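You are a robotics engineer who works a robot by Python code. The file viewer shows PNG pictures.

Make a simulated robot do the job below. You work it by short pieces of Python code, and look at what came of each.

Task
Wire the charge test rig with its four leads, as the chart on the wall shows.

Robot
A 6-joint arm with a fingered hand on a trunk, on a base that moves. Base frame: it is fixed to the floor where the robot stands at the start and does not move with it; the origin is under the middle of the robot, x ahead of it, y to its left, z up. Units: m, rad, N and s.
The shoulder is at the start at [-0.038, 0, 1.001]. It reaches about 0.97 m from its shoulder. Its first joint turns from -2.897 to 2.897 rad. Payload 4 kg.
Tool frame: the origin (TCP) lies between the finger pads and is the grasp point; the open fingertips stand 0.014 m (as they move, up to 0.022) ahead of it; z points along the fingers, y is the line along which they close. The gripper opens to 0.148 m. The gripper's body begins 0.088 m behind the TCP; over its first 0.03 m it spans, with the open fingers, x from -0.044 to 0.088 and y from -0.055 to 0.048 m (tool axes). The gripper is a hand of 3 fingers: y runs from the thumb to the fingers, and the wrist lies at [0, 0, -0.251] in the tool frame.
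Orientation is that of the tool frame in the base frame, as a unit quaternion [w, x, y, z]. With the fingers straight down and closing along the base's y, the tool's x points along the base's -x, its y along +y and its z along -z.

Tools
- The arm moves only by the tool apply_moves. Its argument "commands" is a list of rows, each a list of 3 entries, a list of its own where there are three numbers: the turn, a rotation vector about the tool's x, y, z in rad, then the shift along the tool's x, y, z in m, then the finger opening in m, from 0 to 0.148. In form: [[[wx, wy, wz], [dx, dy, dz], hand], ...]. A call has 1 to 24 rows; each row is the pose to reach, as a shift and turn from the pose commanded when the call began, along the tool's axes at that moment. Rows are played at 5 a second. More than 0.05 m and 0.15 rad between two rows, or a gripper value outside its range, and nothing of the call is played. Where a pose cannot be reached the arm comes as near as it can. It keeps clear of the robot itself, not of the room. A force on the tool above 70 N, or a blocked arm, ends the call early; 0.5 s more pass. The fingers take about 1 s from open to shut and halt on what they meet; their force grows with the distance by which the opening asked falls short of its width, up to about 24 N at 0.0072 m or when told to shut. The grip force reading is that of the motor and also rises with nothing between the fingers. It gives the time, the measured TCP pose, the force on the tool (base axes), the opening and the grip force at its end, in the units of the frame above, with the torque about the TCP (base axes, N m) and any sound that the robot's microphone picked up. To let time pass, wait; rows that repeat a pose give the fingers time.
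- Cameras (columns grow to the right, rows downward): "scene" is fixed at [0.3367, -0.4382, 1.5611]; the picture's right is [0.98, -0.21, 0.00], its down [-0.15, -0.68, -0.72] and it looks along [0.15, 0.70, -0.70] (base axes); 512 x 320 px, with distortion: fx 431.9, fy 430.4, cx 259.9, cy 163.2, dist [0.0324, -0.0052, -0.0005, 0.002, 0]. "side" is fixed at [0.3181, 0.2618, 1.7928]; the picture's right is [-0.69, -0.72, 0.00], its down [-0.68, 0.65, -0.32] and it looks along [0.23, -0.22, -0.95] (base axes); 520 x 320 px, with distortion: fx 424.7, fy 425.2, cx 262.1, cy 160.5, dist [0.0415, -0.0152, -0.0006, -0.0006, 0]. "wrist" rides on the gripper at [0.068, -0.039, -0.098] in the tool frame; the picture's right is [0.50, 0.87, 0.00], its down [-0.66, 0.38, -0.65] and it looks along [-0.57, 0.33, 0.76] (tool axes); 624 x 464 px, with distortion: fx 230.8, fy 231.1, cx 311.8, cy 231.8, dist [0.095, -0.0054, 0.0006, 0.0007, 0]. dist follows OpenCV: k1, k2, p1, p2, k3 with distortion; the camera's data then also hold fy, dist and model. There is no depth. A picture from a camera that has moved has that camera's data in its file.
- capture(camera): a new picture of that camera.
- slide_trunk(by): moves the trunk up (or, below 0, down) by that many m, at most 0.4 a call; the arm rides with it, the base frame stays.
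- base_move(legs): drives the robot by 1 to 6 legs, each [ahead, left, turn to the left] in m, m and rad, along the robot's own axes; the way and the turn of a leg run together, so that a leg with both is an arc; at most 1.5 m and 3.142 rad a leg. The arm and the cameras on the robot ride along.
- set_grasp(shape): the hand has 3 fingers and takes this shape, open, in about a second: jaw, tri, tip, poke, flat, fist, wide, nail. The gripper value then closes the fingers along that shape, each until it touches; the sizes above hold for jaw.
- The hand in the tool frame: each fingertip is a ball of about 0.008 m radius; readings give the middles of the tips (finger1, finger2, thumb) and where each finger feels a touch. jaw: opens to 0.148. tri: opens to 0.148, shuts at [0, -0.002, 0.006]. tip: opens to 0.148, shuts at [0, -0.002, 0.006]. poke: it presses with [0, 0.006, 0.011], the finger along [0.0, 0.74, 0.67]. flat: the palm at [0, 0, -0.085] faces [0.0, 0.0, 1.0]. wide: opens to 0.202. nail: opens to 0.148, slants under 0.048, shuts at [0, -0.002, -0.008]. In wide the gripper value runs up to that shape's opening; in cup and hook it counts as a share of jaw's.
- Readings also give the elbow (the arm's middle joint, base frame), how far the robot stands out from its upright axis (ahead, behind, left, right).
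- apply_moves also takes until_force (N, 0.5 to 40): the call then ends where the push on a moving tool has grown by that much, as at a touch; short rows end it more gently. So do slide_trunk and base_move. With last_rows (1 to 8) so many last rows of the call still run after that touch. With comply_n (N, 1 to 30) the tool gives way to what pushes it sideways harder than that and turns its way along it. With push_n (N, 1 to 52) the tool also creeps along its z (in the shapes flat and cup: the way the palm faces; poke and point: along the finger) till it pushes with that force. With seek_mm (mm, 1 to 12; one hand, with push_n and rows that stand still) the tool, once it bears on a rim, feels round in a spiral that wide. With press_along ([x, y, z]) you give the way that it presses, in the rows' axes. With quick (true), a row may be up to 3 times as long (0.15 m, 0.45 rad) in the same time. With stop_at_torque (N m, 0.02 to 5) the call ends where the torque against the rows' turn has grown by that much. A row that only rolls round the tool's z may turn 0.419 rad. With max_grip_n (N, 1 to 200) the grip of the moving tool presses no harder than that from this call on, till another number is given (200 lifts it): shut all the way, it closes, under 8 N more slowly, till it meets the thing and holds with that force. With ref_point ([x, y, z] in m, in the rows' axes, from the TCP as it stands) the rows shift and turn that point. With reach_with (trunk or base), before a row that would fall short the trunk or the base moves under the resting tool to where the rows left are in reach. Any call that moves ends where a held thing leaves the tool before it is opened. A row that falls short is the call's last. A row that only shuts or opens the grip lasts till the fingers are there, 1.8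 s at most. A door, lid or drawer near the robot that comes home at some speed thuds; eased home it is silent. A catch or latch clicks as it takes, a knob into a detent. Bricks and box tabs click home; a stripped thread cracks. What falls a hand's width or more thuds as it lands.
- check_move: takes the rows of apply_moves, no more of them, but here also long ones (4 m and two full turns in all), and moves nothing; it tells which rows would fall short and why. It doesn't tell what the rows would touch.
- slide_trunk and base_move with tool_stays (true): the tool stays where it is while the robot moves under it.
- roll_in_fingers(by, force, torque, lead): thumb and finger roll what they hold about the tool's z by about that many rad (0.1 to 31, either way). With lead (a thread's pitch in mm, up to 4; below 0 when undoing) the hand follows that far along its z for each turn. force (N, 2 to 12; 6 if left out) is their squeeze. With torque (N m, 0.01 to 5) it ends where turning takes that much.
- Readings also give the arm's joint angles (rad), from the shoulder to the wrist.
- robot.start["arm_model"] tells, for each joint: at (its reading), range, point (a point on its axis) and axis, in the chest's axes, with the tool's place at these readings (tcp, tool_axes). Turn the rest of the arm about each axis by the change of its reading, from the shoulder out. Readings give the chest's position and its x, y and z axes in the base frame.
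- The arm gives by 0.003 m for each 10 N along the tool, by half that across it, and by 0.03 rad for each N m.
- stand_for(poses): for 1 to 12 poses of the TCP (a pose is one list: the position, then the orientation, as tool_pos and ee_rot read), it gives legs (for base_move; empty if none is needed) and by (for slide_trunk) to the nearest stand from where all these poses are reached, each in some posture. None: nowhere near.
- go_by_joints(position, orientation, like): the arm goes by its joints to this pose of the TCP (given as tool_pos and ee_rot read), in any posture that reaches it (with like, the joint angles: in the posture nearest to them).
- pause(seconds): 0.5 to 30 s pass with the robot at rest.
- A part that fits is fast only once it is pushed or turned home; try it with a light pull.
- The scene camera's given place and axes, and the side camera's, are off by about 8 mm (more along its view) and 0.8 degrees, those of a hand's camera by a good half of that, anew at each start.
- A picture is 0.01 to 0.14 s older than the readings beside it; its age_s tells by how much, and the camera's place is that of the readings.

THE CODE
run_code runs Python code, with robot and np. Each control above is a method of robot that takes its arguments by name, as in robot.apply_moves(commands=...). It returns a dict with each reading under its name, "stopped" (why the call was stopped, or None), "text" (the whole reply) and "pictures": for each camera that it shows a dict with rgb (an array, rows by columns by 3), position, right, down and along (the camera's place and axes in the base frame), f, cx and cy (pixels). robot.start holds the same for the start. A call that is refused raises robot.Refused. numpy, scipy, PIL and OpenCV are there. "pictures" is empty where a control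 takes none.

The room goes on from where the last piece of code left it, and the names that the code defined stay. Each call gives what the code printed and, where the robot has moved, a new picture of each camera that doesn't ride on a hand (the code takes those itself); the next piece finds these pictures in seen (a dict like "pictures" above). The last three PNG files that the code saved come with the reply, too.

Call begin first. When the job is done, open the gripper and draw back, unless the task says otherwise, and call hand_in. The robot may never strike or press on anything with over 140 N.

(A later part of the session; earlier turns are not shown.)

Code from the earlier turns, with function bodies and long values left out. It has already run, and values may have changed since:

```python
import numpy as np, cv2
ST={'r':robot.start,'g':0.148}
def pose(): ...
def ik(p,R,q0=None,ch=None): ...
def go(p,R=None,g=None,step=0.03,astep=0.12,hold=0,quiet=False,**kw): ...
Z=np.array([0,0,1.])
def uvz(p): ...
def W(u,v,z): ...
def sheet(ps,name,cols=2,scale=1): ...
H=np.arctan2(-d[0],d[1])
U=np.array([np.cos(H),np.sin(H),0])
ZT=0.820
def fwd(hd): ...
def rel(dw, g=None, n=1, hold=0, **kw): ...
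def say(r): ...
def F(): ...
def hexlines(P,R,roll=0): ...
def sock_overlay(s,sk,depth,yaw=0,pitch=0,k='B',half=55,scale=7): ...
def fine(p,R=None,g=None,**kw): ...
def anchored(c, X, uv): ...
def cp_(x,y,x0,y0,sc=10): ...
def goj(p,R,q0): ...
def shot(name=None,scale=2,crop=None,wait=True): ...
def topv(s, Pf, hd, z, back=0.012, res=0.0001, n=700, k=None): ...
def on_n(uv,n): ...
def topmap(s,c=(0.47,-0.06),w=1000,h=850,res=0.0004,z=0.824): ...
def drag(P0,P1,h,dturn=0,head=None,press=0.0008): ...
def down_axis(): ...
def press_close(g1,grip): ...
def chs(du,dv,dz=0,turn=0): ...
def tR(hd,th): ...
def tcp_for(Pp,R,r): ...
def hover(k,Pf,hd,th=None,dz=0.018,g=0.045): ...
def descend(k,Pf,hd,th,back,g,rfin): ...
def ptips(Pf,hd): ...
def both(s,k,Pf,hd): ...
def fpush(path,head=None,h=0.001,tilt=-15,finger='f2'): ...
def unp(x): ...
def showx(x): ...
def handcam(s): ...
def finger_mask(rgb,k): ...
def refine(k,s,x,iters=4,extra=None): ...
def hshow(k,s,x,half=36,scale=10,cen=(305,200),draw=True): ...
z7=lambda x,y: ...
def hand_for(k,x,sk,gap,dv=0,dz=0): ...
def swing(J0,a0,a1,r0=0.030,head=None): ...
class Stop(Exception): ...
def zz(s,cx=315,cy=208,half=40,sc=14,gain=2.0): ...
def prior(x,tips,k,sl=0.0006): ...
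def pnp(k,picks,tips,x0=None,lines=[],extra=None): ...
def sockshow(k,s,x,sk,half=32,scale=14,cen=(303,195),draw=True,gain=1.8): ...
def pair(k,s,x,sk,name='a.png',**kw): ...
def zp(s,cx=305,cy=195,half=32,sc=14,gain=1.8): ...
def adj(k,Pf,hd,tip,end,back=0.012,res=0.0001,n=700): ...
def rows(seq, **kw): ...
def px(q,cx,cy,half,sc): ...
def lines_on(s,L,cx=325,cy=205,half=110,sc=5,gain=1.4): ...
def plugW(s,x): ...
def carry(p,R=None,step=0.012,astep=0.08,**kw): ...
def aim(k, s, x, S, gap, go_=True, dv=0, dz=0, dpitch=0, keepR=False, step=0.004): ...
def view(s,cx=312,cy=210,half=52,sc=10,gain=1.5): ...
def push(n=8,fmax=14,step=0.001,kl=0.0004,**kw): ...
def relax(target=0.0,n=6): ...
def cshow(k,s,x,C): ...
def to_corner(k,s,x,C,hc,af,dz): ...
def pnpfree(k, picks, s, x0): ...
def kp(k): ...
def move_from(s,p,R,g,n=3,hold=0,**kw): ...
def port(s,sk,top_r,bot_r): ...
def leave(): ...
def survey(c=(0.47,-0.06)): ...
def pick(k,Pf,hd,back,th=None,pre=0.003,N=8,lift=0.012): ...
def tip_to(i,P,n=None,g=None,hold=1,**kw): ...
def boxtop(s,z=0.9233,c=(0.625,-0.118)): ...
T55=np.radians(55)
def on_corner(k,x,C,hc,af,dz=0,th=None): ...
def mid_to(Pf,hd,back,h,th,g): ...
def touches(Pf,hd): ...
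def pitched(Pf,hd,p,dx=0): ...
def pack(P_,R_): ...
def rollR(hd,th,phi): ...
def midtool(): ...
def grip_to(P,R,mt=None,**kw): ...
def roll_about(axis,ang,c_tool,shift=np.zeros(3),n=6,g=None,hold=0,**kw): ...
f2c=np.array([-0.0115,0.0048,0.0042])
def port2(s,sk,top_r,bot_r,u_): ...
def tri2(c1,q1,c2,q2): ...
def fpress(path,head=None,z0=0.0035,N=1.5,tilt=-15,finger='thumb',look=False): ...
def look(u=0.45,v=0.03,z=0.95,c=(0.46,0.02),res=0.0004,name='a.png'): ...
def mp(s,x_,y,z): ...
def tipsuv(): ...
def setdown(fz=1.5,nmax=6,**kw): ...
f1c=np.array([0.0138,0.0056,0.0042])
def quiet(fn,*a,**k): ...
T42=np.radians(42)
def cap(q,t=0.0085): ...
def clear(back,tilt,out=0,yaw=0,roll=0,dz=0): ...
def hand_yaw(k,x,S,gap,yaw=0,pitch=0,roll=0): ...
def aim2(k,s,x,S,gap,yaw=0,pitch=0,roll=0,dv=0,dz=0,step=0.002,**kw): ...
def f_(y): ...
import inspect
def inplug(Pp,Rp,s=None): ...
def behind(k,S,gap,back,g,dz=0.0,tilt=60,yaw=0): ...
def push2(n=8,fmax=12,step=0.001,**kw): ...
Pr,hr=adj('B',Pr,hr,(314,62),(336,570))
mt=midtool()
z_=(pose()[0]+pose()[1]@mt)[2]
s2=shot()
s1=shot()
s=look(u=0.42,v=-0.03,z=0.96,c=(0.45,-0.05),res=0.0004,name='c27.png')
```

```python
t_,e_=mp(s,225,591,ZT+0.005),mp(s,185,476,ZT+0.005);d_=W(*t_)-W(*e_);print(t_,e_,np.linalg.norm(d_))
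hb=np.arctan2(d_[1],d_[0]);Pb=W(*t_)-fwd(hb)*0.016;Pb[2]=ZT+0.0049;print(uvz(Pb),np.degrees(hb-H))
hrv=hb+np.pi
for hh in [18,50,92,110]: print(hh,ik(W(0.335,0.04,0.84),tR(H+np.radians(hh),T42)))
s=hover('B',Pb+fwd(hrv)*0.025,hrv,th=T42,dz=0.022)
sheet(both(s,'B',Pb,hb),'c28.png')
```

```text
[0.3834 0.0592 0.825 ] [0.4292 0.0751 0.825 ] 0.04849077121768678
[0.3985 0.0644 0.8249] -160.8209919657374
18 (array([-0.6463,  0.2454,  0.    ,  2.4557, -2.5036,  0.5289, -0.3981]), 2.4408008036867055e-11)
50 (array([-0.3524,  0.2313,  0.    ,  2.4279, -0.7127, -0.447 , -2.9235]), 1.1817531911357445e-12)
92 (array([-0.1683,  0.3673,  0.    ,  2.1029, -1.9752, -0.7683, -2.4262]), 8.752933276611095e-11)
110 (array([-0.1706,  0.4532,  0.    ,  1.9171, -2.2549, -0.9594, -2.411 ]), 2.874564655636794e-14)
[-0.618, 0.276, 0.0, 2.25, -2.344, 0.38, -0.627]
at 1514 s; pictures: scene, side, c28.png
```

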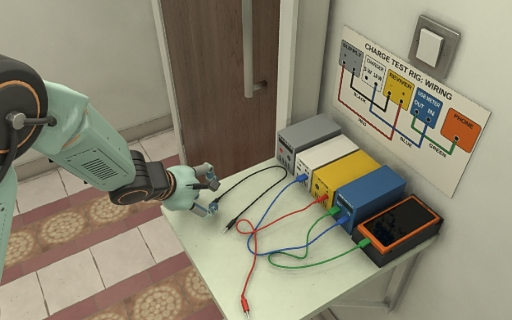

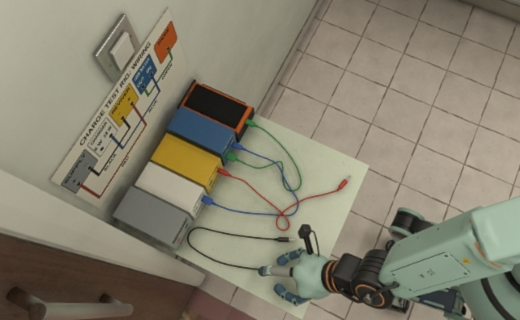

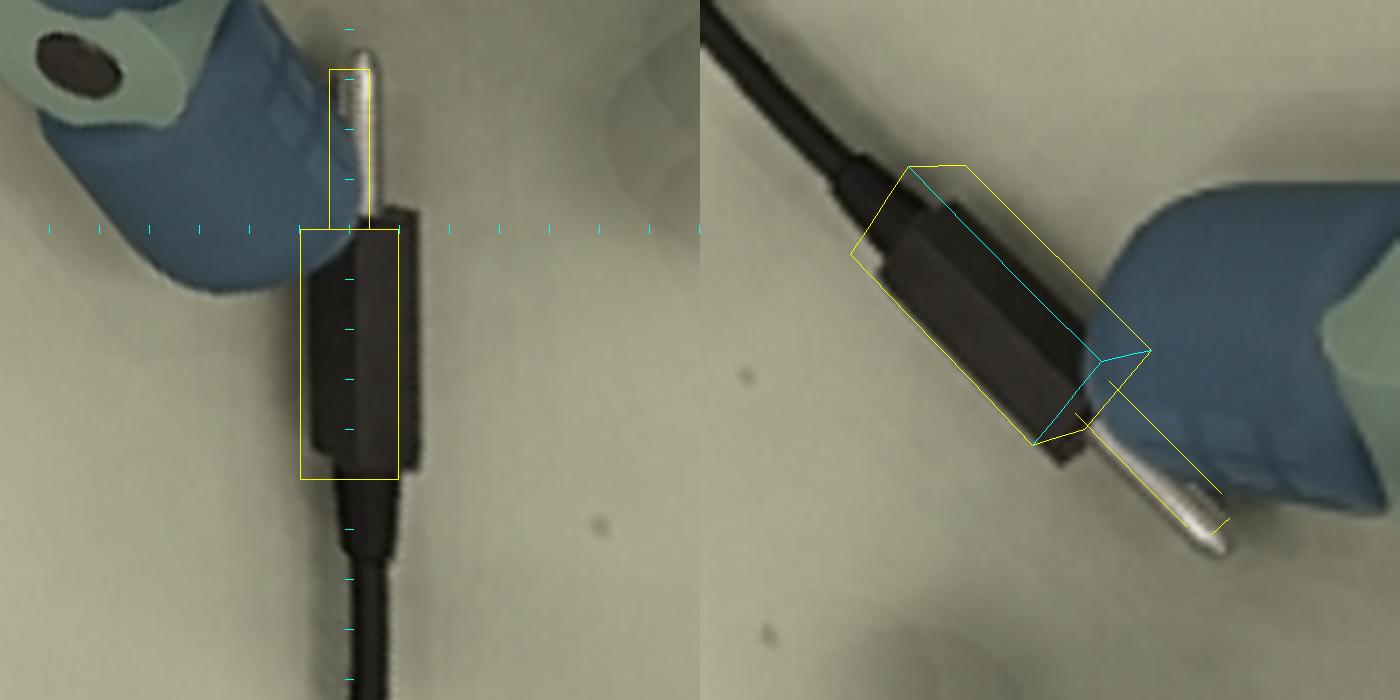

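```python
Pb,hb=adj('B',Pb,hb,(365,50),(369,562))
print([ (j['range']) for j in robot.start['arm_model']['joints']] if 'joints' in robot.start['arm_model'] else robot.start['arm_model'])
for tl in [15,22,30,36,42]:
    print(tl,[ (np.round(ik(Pb+Z*0.012,tR(H+np.radians(hh),np.radians(tl)))[0],2).tolist(),round(float(ik(Pb+Z*0.012,tR(H+np.radians(hh),np.radians(tl)))[1]),4)) for hh in (-161,-125)])
for tl in [15,22,30]:
    print(tl,[ (np.round(ik(W(0.36,0.05,0.835),tR(H+np.radians(hh),np.radians(tl)))[0],2).tolist()) for hh in (19,55,92)])
```

```text
len 0.0512 uvz [0.3962 0.0654 0.8249] head -160.4
{'at': [-0.82502, -0.02094, 0.0, 1.52751, -0.14486, 1.50098, -0.74526], 'range': [[-2.86234, 2.86234], [-1.46608, 2.05949], [0.0, 0.0], [0.03491, 2.56563], [-2.86234, 2.86234], [-2.00713, 2.00713], [-3.00197, 3.00197]], 'point': [[0.03, 0.0, -0.1675], [0.03, 0.0, 0.0], [0.0284, -0.0017, 0.1123], [0.0505, 0.0222, 0.3751], [0.1237, 0.1014, 0.4202], [0.2828, 0.2737, 0.4353], [0.2966, 0.2737, 0.3666]], 'axis': [[0.0, 0.0, -1.0], [-0.7346, 0.6786, 0.0], [0.0, 0.0, 0.0], [-0.7346, 0.6786, 0.0], [0.6772, 0.733, 0.0642], [-0.7206, 0.6783, -0.1441], [0.1961, 0.0, -0.9806]], 'slides': [False, False, False, False, False, False, False], 'tcp': [0.332, 0.2737, 0.1894], 'tool_axes': [[-0.9806, 0.0001, -0.1961], [0.0, 1.0, 0.0], [0.1961, 0.0, -0.9806]]}
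15 [([-0.42, 0.64, 0.0, 1.4, -2.86, -1.18, -3.0], 0.1062), ([-0.57, 0.65, 0.0, 1.38, -0.21, 1.21, -0.28], 0.0)]
22 [([-0.41, 0.74, 0.0, 1.23, -2.86, -1.38, -3.0], 0.1021), ([-0.59, 0.73, 0.0, 1.24, -0.24, 1.38, -0.27], 0.0)]
30 [([-0.4, 0.88, 0.0, 1.0, -2.86, -1.63, -3.0], 0.096), ([-0.6, 0.84, 0.0, 1.07, -0.27, 1.58, -0.26], 0.0)]
36 [([-0.41, 1.16, 0.0, 0.48, -2.86, -2.01, -2.92], 0.0885), ([-0.61, 0.94, 0.0, 0.92, -0.3, 1.73, -0.27], 0.0)]
42 [([-0.41, 1.13, 0.0, 0.56, -2.86, -2.01, -2.91], 0.0806), ([-0.62, 1.04, 0.0, 0.75, -0.33, 1.89, -0.29], 0.0)]
15 [[-0.56, 0.31, 0.0, 2.03, -0.41, 0.41, -2.57], [-0.43, 0.31, 0.0, 2.04, -2.86, -0.39, -0.79], [-0.41, 0.37, 0.0, 1.9, -2.85, -0.62, -1.43]]
22 [[-0.58, 0.28, 0.0, 2.14, -0.8, 0.26, -2.17], [-0.43, 0.28, 0.0, 2.11, -2.71, -0.27, -0.94], [-0.35, 0.36, 0.0, 1.94, -2.6, -0.61, -1.71]]
30 [[-0.59, 0.27, 0.0, 2.24, -1.76, 0.23, -1.2], [-0.39, 0.27, 0.0, 2.2, -1.81, -0.21, -1.87], [-0.28, 0.37, 0.0, 1.98, -2.32, -0.64, -2.01]]
at 1514 s; pictures: none, as the robot has not moved
```

```python
T33=np.radians(33)
p0,R0=pose()
go(p0+Z*0.07,quiet=True)
go(W(0.39,0.04,0.93),tR(H-np.radians(30),np.radians(15)),quiet=True)
go(W(0.40,0.05,0.92),tR(H-np.radians(100),np.radians(20)),quiet=True)
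print(ST['r']['joint angles'],ik(Pb+Z*0.012,tR(hb,T33)))
s=hover('B',Pb,hb,th=T33,dz=0.022)
sheet(both(s,'B',Pb,hb),'c29.png')
```

```text
[-0.625, 0.539, 0.0, 1.349, -0.356, 1.372, -0.635] (array([-0.4823,  0.9112,  0.    ,  0.9273,  0.001 ,  1.7029,  0.1646]), 1.754786828838322e-12)
[-0.471, 1.005, 0.0, 0.66, -0.005, 1.873, 0.15]
at 1524 s; pictures: scene, side, c29.png
```

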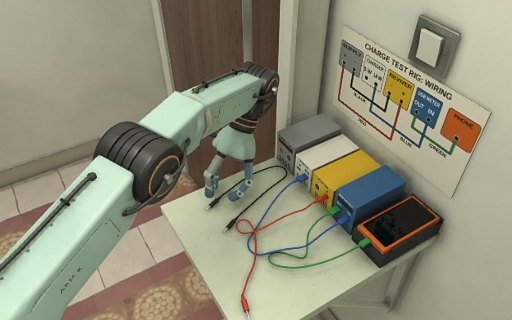

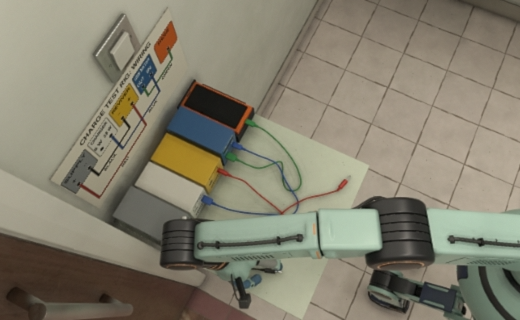

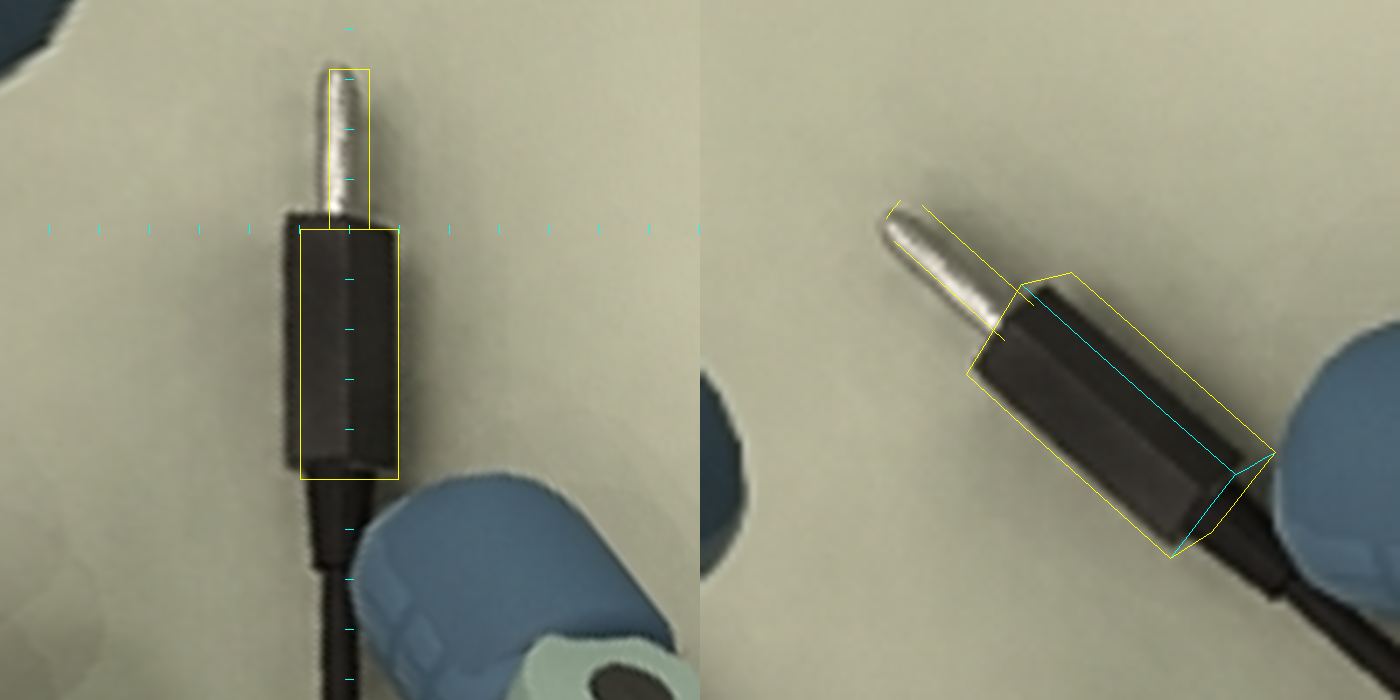

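```python
Pb,hb=adj('B',Pb,hb,(338,63),(340,570))
s=descend('B',Pb,hb,T33,0.010,0.020,0.0125)
rows([(-Z*.001,0.020),(-Z*.0018,0.016),(-Z*.0028,0.005),(-Z*.0028,0.005),(-Z*.0028,0.005)],max_grip_n=6)
s1=shot();ptips(Pb,hb);touches(Pb,hb)
rel(Z*0.003,n=2,hold=2)
s2=shot()
sheet([view(s,312,215,52,6),view(s1,312,215,52,6),view(s2,312,215,52,6)],'c30.png',cols=3)
```

```text
len 0.0507 uvz [0.3958 0.0641 0.8249] head -160.1
  ! ['touch: [-, [-0.0118, 0.0111, 0.0151], -]', "stopped in row 9: the force on the tool changed by as much as was asked; the commanded pose now lies on the row's line, as far along as the tool got"]
  uvz [0.4041 0.067  0.8396] F(uvz) [ 0.6 -0.1  1.6] mean w 0.0197 ff 0.0 ['touch: [-, [-0.0119, 0.0116, 0.015], -]']
  tips in plug frame mm [[-12.8, -14.5, 9.7], [-13.0, 15.5, 9.9], [8.7, -0.5, 24.1]]
  uvz [0.4021 0.0665 0.8363] F(uvz) [ 0.2 -0.2  0.4] mean w 0.0154 ff 5.7 ['touch: [[0.0037, 0.006, 0.0057], [-0.0049, 0.0055, 0.0065], -]']
   tips [[10.3, 4.6, 2.8], [-9.6, 3.7, 4.4], [-0.3, -10.2, 2.9]]
  tips in plug frame mm [[-8.9, -9.8, 11.0], [-8.1, 8.8, 11.8], [3.4, 0.1, 19.4]]
  touches [[-8.6, -4.0, 8.5, 6.3], [-7.7, 3.7, 7.9, 6.4], '-']
  uvz [0.4033 0.0663 0.8379] F(uvz) [ 0.1  0.8 -0. ] mean w 0.014 ff 6.7 ['touch: [[0.0045, 0.0062, 0.0087], [-0.0029, 0.0049, 0.0065], -]']
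at 1532 s; pictures: scene, side, c30.png
```

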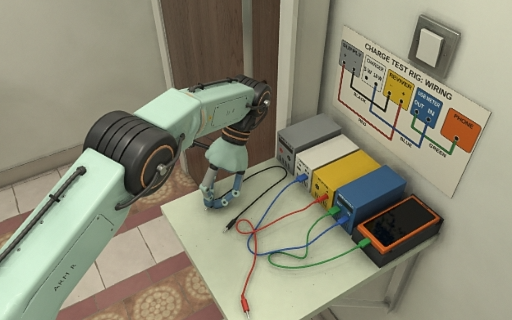

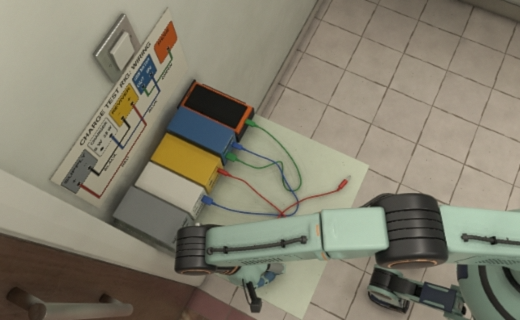

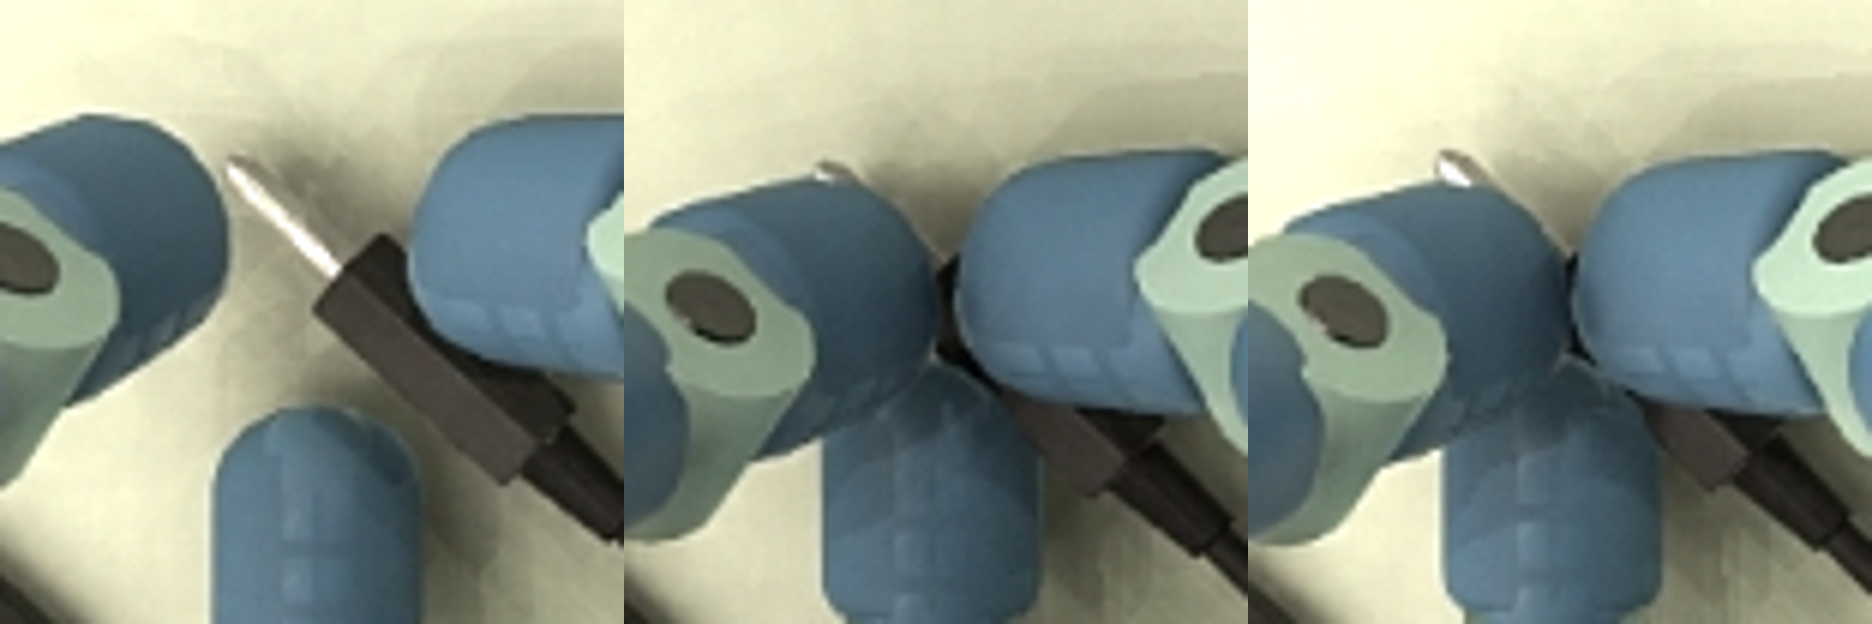

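```python
mt=midtool();z_=(pose()[0]+pose()[1]@mt)[2];print(z_)
grip_to(W(0.375,0.05,z_),tR(H-np.radians(130),T33),mt,step=0.004,astep=0.06)
s1=shot();say(ST['r'])
grip_to(W(0.345,0.03,z_),tR(H-np.radians(100),T33),mt,step=0.004,astep=0.06)
grip_to(W(0.330,0.015,z_),tR(H-np.radians(88),T33),mt,step=0.004,astep=0.06)
s2=shot();say(ST['r'])
sheet([view(s1,312,215,70,5),view(s2,312,215,70,5)],'c31.png')
```

```text
0.8330801599174928
  uvz [0.3741 0.049  0.8384] F(uvz) [-0.2  0.4  0.1] mean w 0.0127 ff 6.1 ['touch: [[0.0044, 0.0058, 0.008], [-0.0044, 0.0041, 0.0067], -]']
  uvz [0.3312 0.0145 0.8384] F(uvz) [ 0.1  0.1 -0. ] mean w 0.0127 ff 5.9 ['touch: [[0.0047, 0.0065, 0.008], [-0.0037, 0.0036, 0.0063], -]']
at 1541 s; pictures: scene, side, c31.png
```

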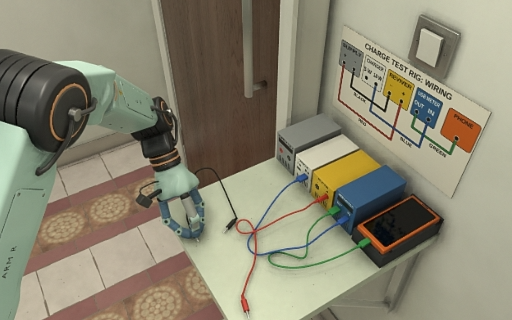

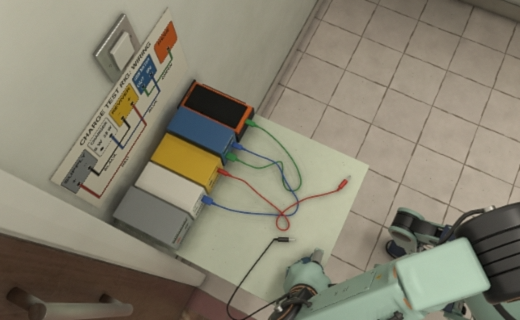

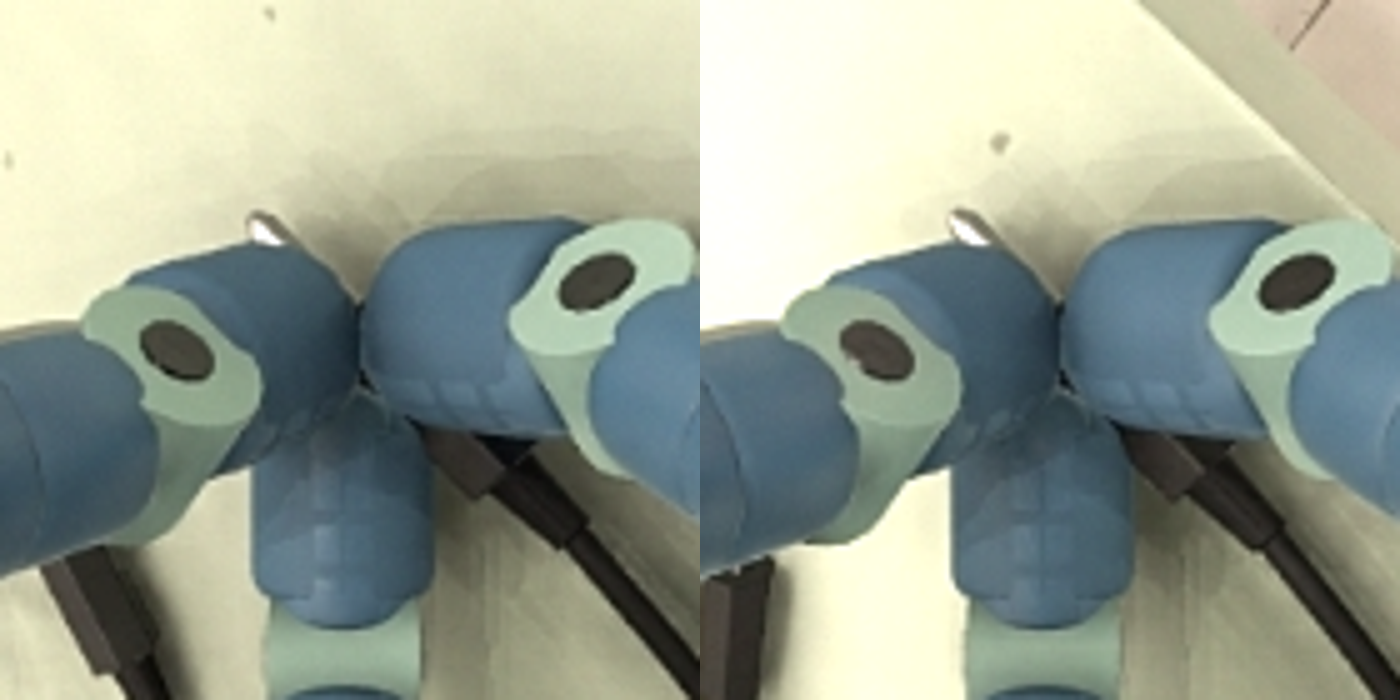

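```python
grip_to(W(0.330,-0.06,z_),tR(H-np.radians(88),T33),mt,step=0.004,astep=0.06)
s2=shot();say(ST['r'])
sheet([view(s2,312,215,70,5),view(s2,312,232,175,2,gain=1.1)],'c32.png')
```

```text
uvz [ 0.3308 -0.062   0.8383] F(uvz) [-0.3  0.2 -0.2] mean w 0.0127 ff 6.1 ['touch: [[0.0043, 0.0056, 0.0084], [-0.0042, 0.005, 0.0079], -]']
at 1547 s; pictures: scene, side, c32.png
```

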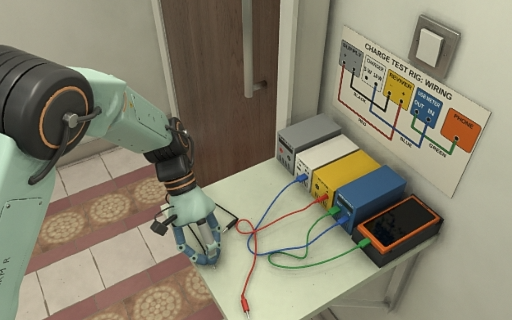

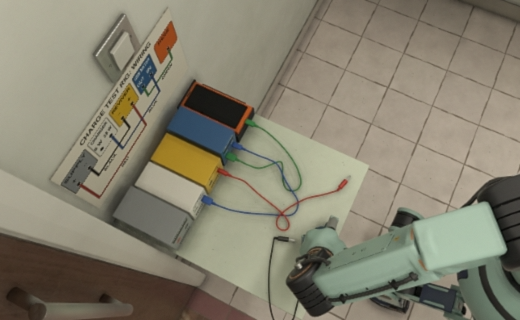

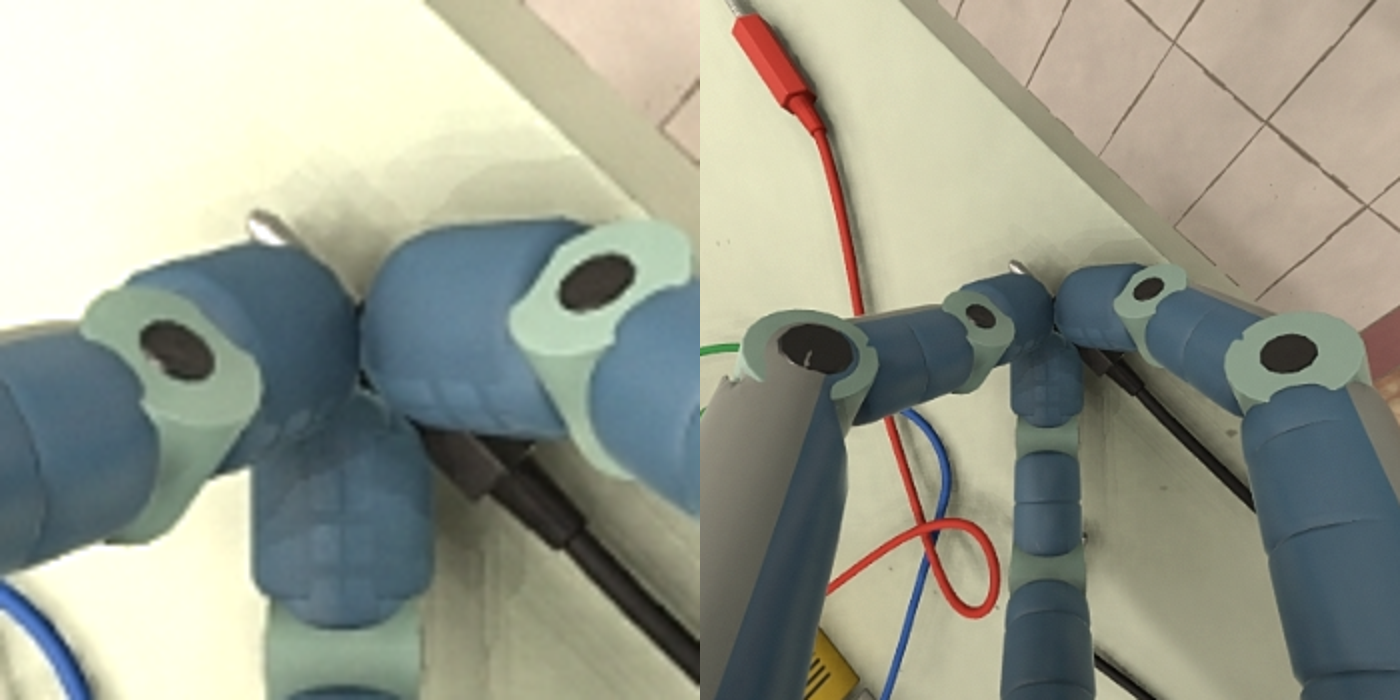

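```python
setdown(0.8)
rows([(Z*0.002,0.020),(Z*0.005,0.026),(Z*0.008,0.03)])
rel(Z*0.02,n=2)
Pb=W(0.3305,-0.069,ZT+0.0049);hb=H-np.radians(88)
s=hover('B',Pb,hb,th=T55,dz=0.018)
sheet(both(s,'B',Pb,hb),'c33.png')
```

```text
uvz [ 0.3296 -0.0625  0.8381] F(uvz) [ 0.1 -0.6  0.2] mean w 0.0127 ff 6.4 ['touch: [[0.0042, 0.0052, 0.0087], [-0.0033, 0.0038, 0.0065], -]']
  uvz [ 0.3296 -0.0624  0.8377] F(uvz) [ 0.3 -0.1  1.6] mean w 0.0121 ff 5.3 ['touch: [[0.004, 0.0043, 0.0066], [-0.0038, 0.0042, 0.0069], -]']
   tips uvz [[320.6, -61.8, 833.0], [338.3, -61.1, 833.6], [329.6, -71.7, 840.5]]
  uvz [ 0.3295 -0.0622  0.8456] F(uvz) [ 0.8 -0.3  0.2]  w 0.0293 ff 0.0 []
   tips [[19.5, 12.0, 6.3], [-19.8, 12.1, 6.0], [-0.2, -22.9, 5.5]]
  uvz [ 0.3308 -0.0621  0.8641] F(uvz) [ 0.2  0.5 -0.4]  w 0.0296 ff 0.0 []
[-0.733, 0.679, 0.0, 1.637, -0.777, 1.531, -0.433]
at 1556 s; pictures: scene, side, c33.png
```

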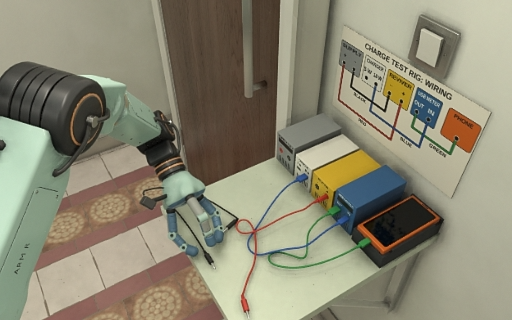

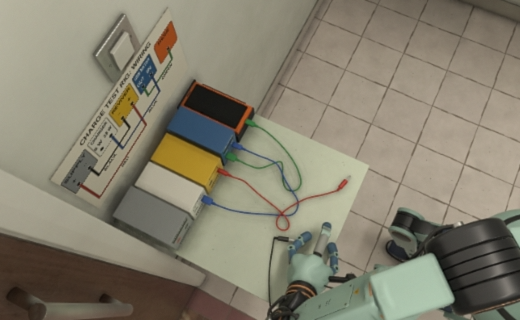

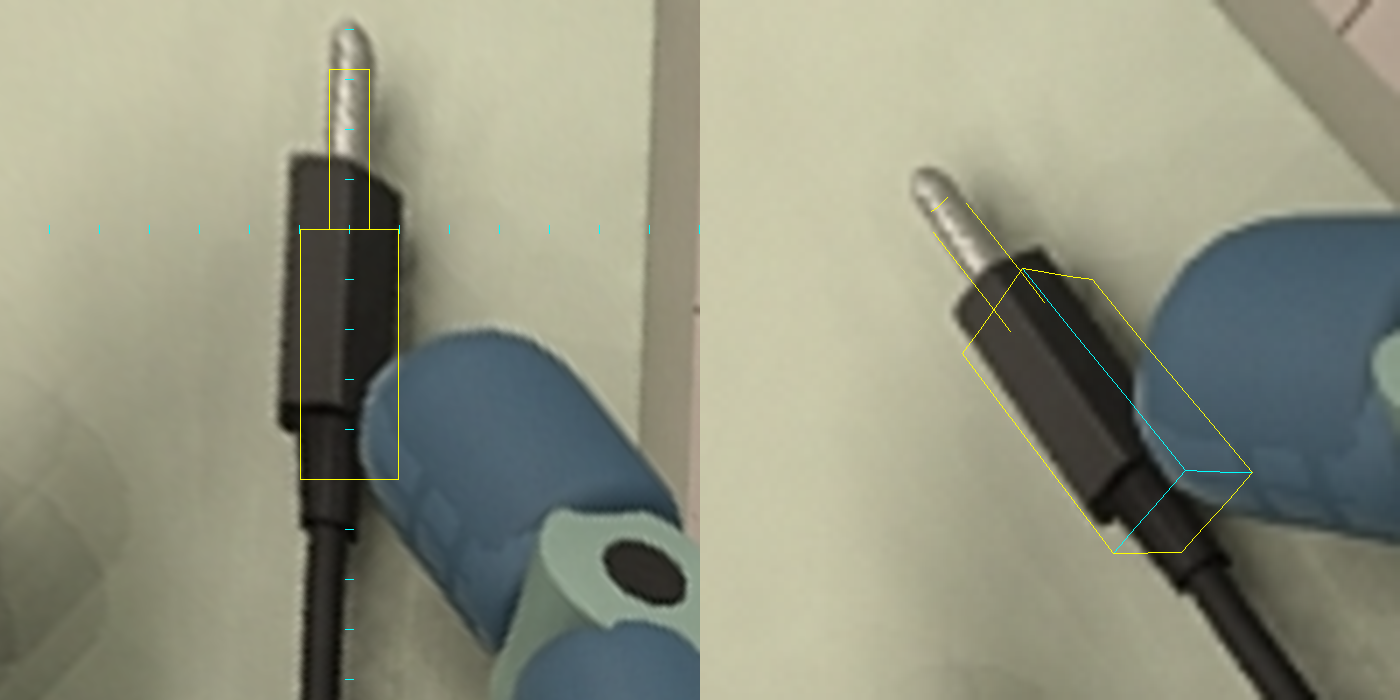

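```python
Pb,hb=adj('B',Pb,hb,(351,19),(328,532))
s=descend('B',Pb,hb,T55,0.0195,0.020,0.0125)
rows([(-Z*.002,0.020),(-Z*.003,0.016),(-Z*.003,0.005),(-Z*.003,0.005)],max_grip_n=5)
s1=shot();ptips(Pb,hb);touches(Pb,hb)
sheet([view(s,312,215,52,7),view(s1,312,215,52,7)],'c34.png')
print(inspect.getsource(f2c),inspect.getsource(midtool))
```

```text
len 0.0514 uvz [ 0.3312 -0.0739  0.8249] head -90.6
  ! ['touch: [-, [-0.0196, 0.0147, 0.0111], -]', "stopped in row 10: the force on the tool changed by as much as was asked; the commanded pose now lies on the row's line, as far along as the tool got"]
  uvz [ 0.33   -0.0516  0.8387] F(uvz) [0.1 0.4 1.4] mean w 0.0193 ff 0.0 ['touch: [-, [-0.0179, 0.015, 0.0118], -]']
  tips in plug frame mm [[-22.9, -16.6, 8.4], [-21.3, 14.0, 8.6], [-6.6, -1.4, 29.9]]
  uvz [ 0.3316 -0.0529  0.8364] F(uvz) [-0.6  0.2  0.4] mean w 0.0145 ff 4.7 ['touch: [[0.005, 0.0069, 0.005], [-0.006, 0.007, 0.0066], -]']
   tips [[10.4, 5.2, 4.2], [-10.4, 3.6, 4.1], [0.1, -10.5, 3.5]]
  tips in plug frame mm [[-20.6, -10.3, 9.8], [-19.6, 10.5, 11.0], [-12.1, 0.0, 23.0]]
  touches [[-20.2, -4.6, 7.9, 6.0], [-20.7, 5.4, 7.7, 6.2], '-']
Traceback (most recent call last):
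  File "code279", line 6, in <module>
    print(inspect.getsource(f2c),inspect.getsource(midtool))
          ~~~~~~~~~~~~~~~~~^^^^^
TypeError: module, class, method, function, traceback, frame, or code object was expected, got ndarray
at 1567 s; pictures: scene, side, c34.png
```

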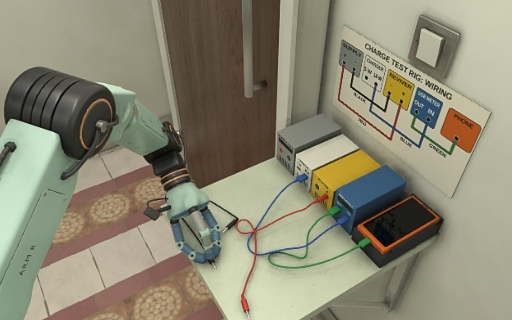

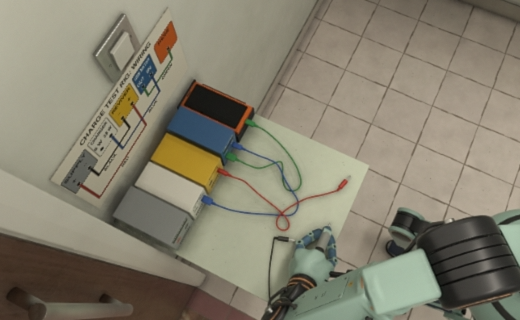

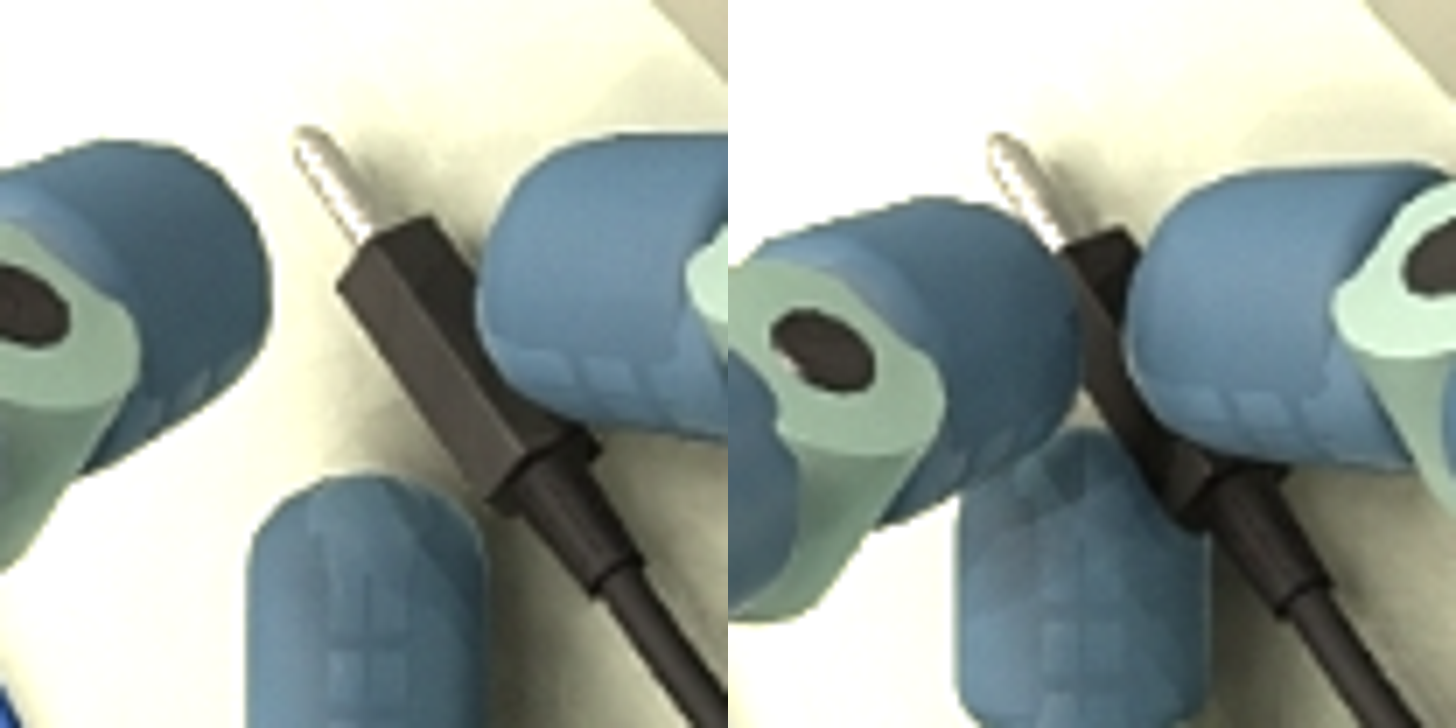

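```python
print(f2c,f1c)
mt=midtool();hh=H-np.radians(89)
rel(Z*0.0015,hold=1)
z_=(pose()[0]+pose()[1]@mt)[2];print(z_)
grip_to(W(0.3055,-0.058,z_),tR(hh,T55),mt,step=0.004)
s=shot();say(ST['r']);tipsuv()
Pe=W(0.3055,-0.078,ZT+0.0049)
sheet([topv(s,Pe,H-np.pi/2,ZT,k='B'),view(s,312,205,70,5,gain=1.1)],'c35.png')
```

```text
[-0.0115  0.0048  0.0042] [0.0138 0.0056 0.0042]
  uvz [ 0.3318 -0.0536  0.8365] F(uvz) [-0.2 -0.2  0.5]  w 0.0115 ff 5.0 ['touch: [[0.0038, 0.0067, 0.0088], [-0.0045, 0.0053, 0.0103], -]']
0.8305194336114208
  uvz [ 0.3056 -0.056   0.8378] F(uvz) [0.2 0.2 0.1] mean w 0.0104 ff 4.8 ['touch: [[0.0049, 0.0062, 0.0102], [-0.0039, 0.0048, 0.0097], -]']
   tips uvz [[296.3, -56.6, 832.0], [314.8, -57.7, 833.7], [306.4, -64.6, 842.8]]
at 1572 s; pictures: scene, side, c35.png
```

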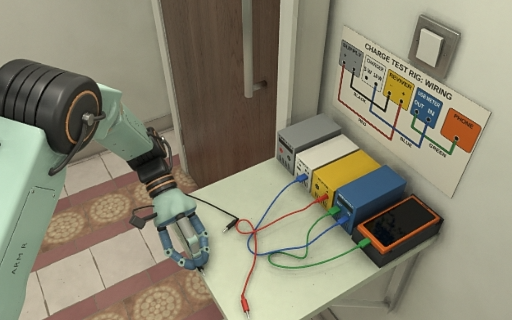

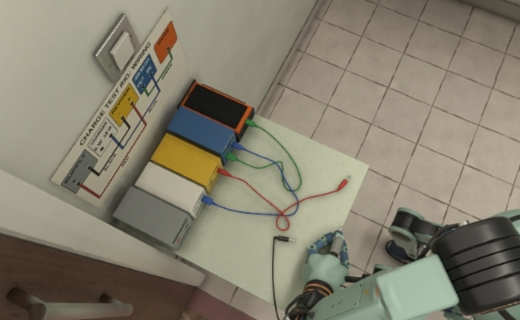

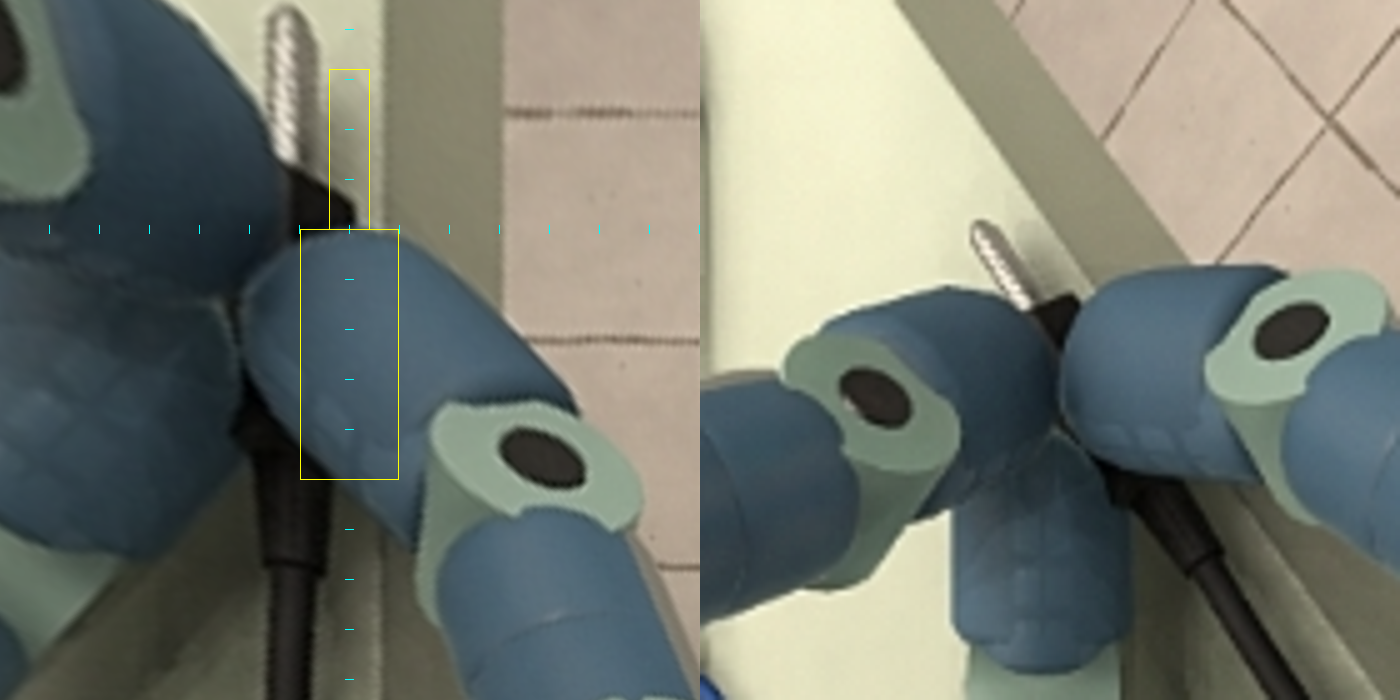

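```python
rel(-U*0.0015,n=2,hold=2)
setdown(1.2)
rel(-Z*0.0008,hold=4,max_grip_n=2.5)
setdown(3.0,nmax=5)
s=shot();print(ST['r'].get('touch'))
sheet([topv(s,Pe,H-np.pi/2,ZT,k='B'),view(s,312,205,70,5,gain=1.1)],'c36.png')
```

```text
uvz [ 0.3044 -0.0556  0.8368] F(uvz) [-0.1 -0.2 -0.1] mean w 0.0104 ff 5.1 ['touch: [[0.0045, 0.0064, 0.01], [-0.0035, 0.0048, 0.0095], -]']
  uvz [ 0.3036 -0.0558  0.8362] F(uvz) [0.  0.2 0.4] mean w 0.0105 ff 4.5 ['touch: [[0.0047, 0.0064, 0.009], [-0.003, 0.0056, 0.0083], -]']
  uvz [ 0.304  -0.0561  0.8351] F(uvz) [ 0.3 -0.7  1.2] mean w 0.0105 ff 5.2 ['touch: [[0.0051, 0.0057, 0.0091], [-0.0037, 0.0047, 0.0076], -]']
   tips uvz [[295.1, -57.7, 830.5], [313.2, -57.7, 831.0], [304.8, -64.7, 840.1]]
  uvz [ 0.3039 -0.056   0.8347] F(uvz) [ 0.1 -0.   2.8] mean w 0.0111 ff 2.6 ['touch: [[0.0052, 0.0061, 0.0056], [-0.0038, 0.0047, 0.005], -]']
  uvz [ 0.3035 -0.0552  0.8347] F(uvz) [ 0.8 -0.4  2.7] mean w 0.0114 ff 2.5 ['touch: [[0.0053, 0.006, 0.0066], [-0.0041, 0.0047, 0.0053], -]']
  uvz [ 0.3048 -0.0551  0.8336] F(uvz) [ 0.7 -0.3  4.1] mean w 0.0115 ff 2.8 ['touch: [[0.0046, 0.0057, 0.006], [-0.004, 0.0037, 0.005], -]']
   tips uvz [[294.3, -56.9, 829.0], [313.7, -57.7, 830.3], [305.7, -65.4, 839.9]]
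[[0.0048, 0.006, 0.0065], [-0.0046, 0.0038, 0.0043], None]
at 1578 s; pictures: scene, side, c36.png
```

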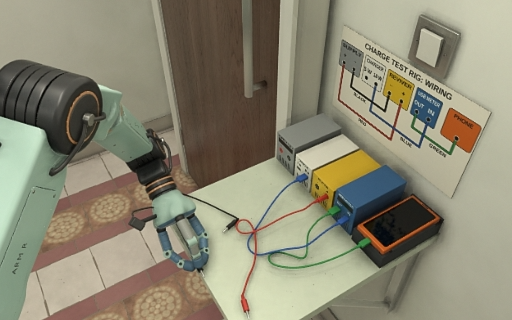

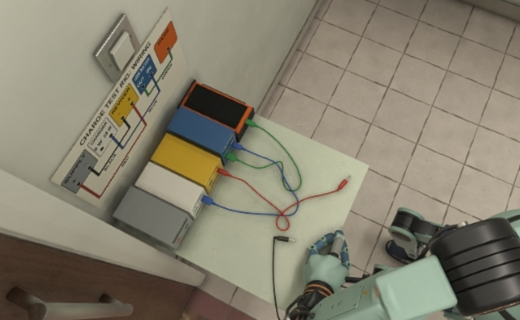

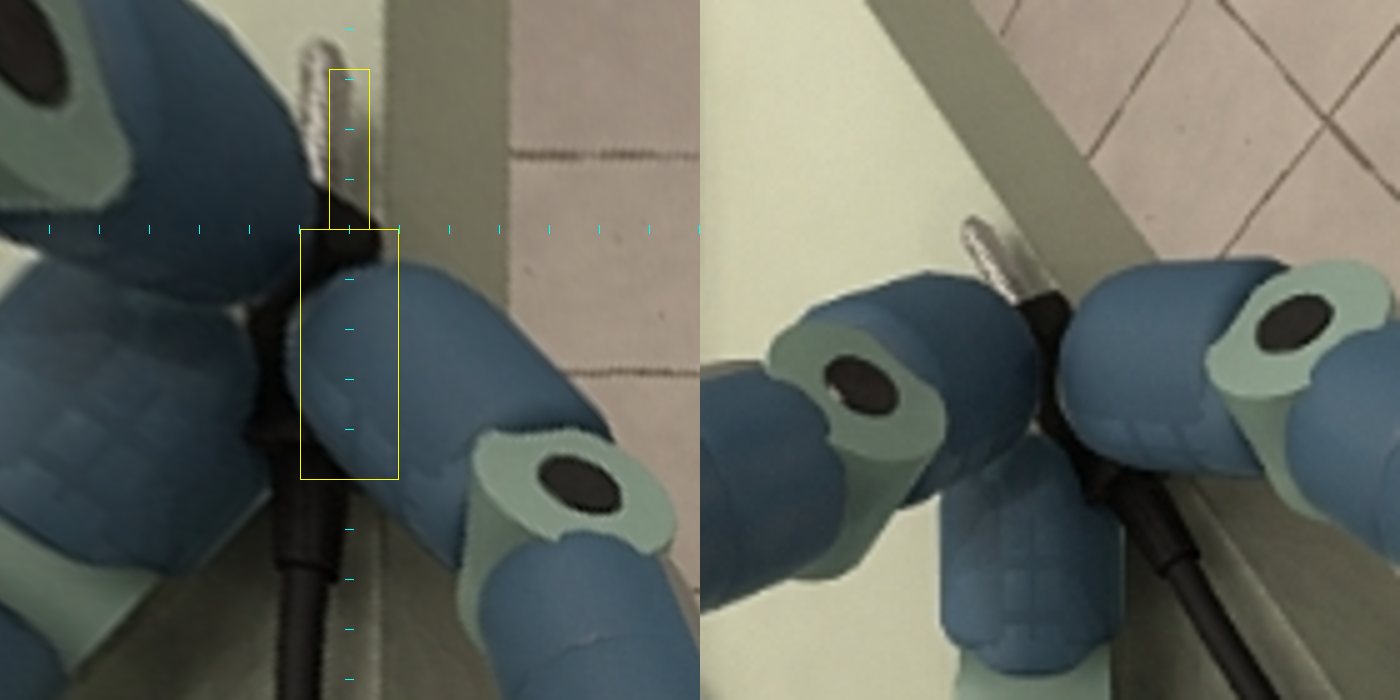

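```python
f2p=np.array(ST['r']['fingertips'])[1]
roll_about(fwd(hh),np.radians(12),f2p,shift=-Z*0.0003,n=5,hold=2)
s1=shot()
f2p=np.array(ST['r']['fingertips'])[1]
if F()[2]<8:
    roll_about(fwd(hh),np.radians(12),f2p,shift=-U*0.0003,n=5,hold=2)
s2=shot();print(ST['r'].get('touch'))
sheet([view(s1,312,205,60,6,gain=1.3),view(s2,312,205,60,6,gain=1.3)],'c37.png')
```

```text
uvz [ 0.304  -0.0548  0.8317] F(uvz) [-1.7  0.   4.7] mean w 0.0117 ff 3.1 ['touch: [[0.0064, 0.0039, 0.0044], [-0.004, 0.004, 0.0049], -]']
   tips uvz [[293.8, -56.2, 826.0], [313.8, -57.3, 829.7], [303.6, -65.2, 838.1]]
  uvz [ 0.304  -0.0561  0.8295] F(uvz) [-1.   0.2  5.7] mean w 0.011 ff 2.6 ['touch: [[0.0066, 0.0038, 0.0083], [-0.0039, 0.0036, 0.0035], [0.0025, -0.0071, 0.0083]]']
   tips uvz [[295.3, -57.7, 819.1], [315.2, -57.4, 828.9], [301.0, -67.1, 835.4]]
[[0.0077, 0.0047, 0.0085], [-0.0038, 0.0034, 0.0049], [0.0021, -0.0076, 0.0093]]
at 1584 s; pictures: scene, side, c37.png
```

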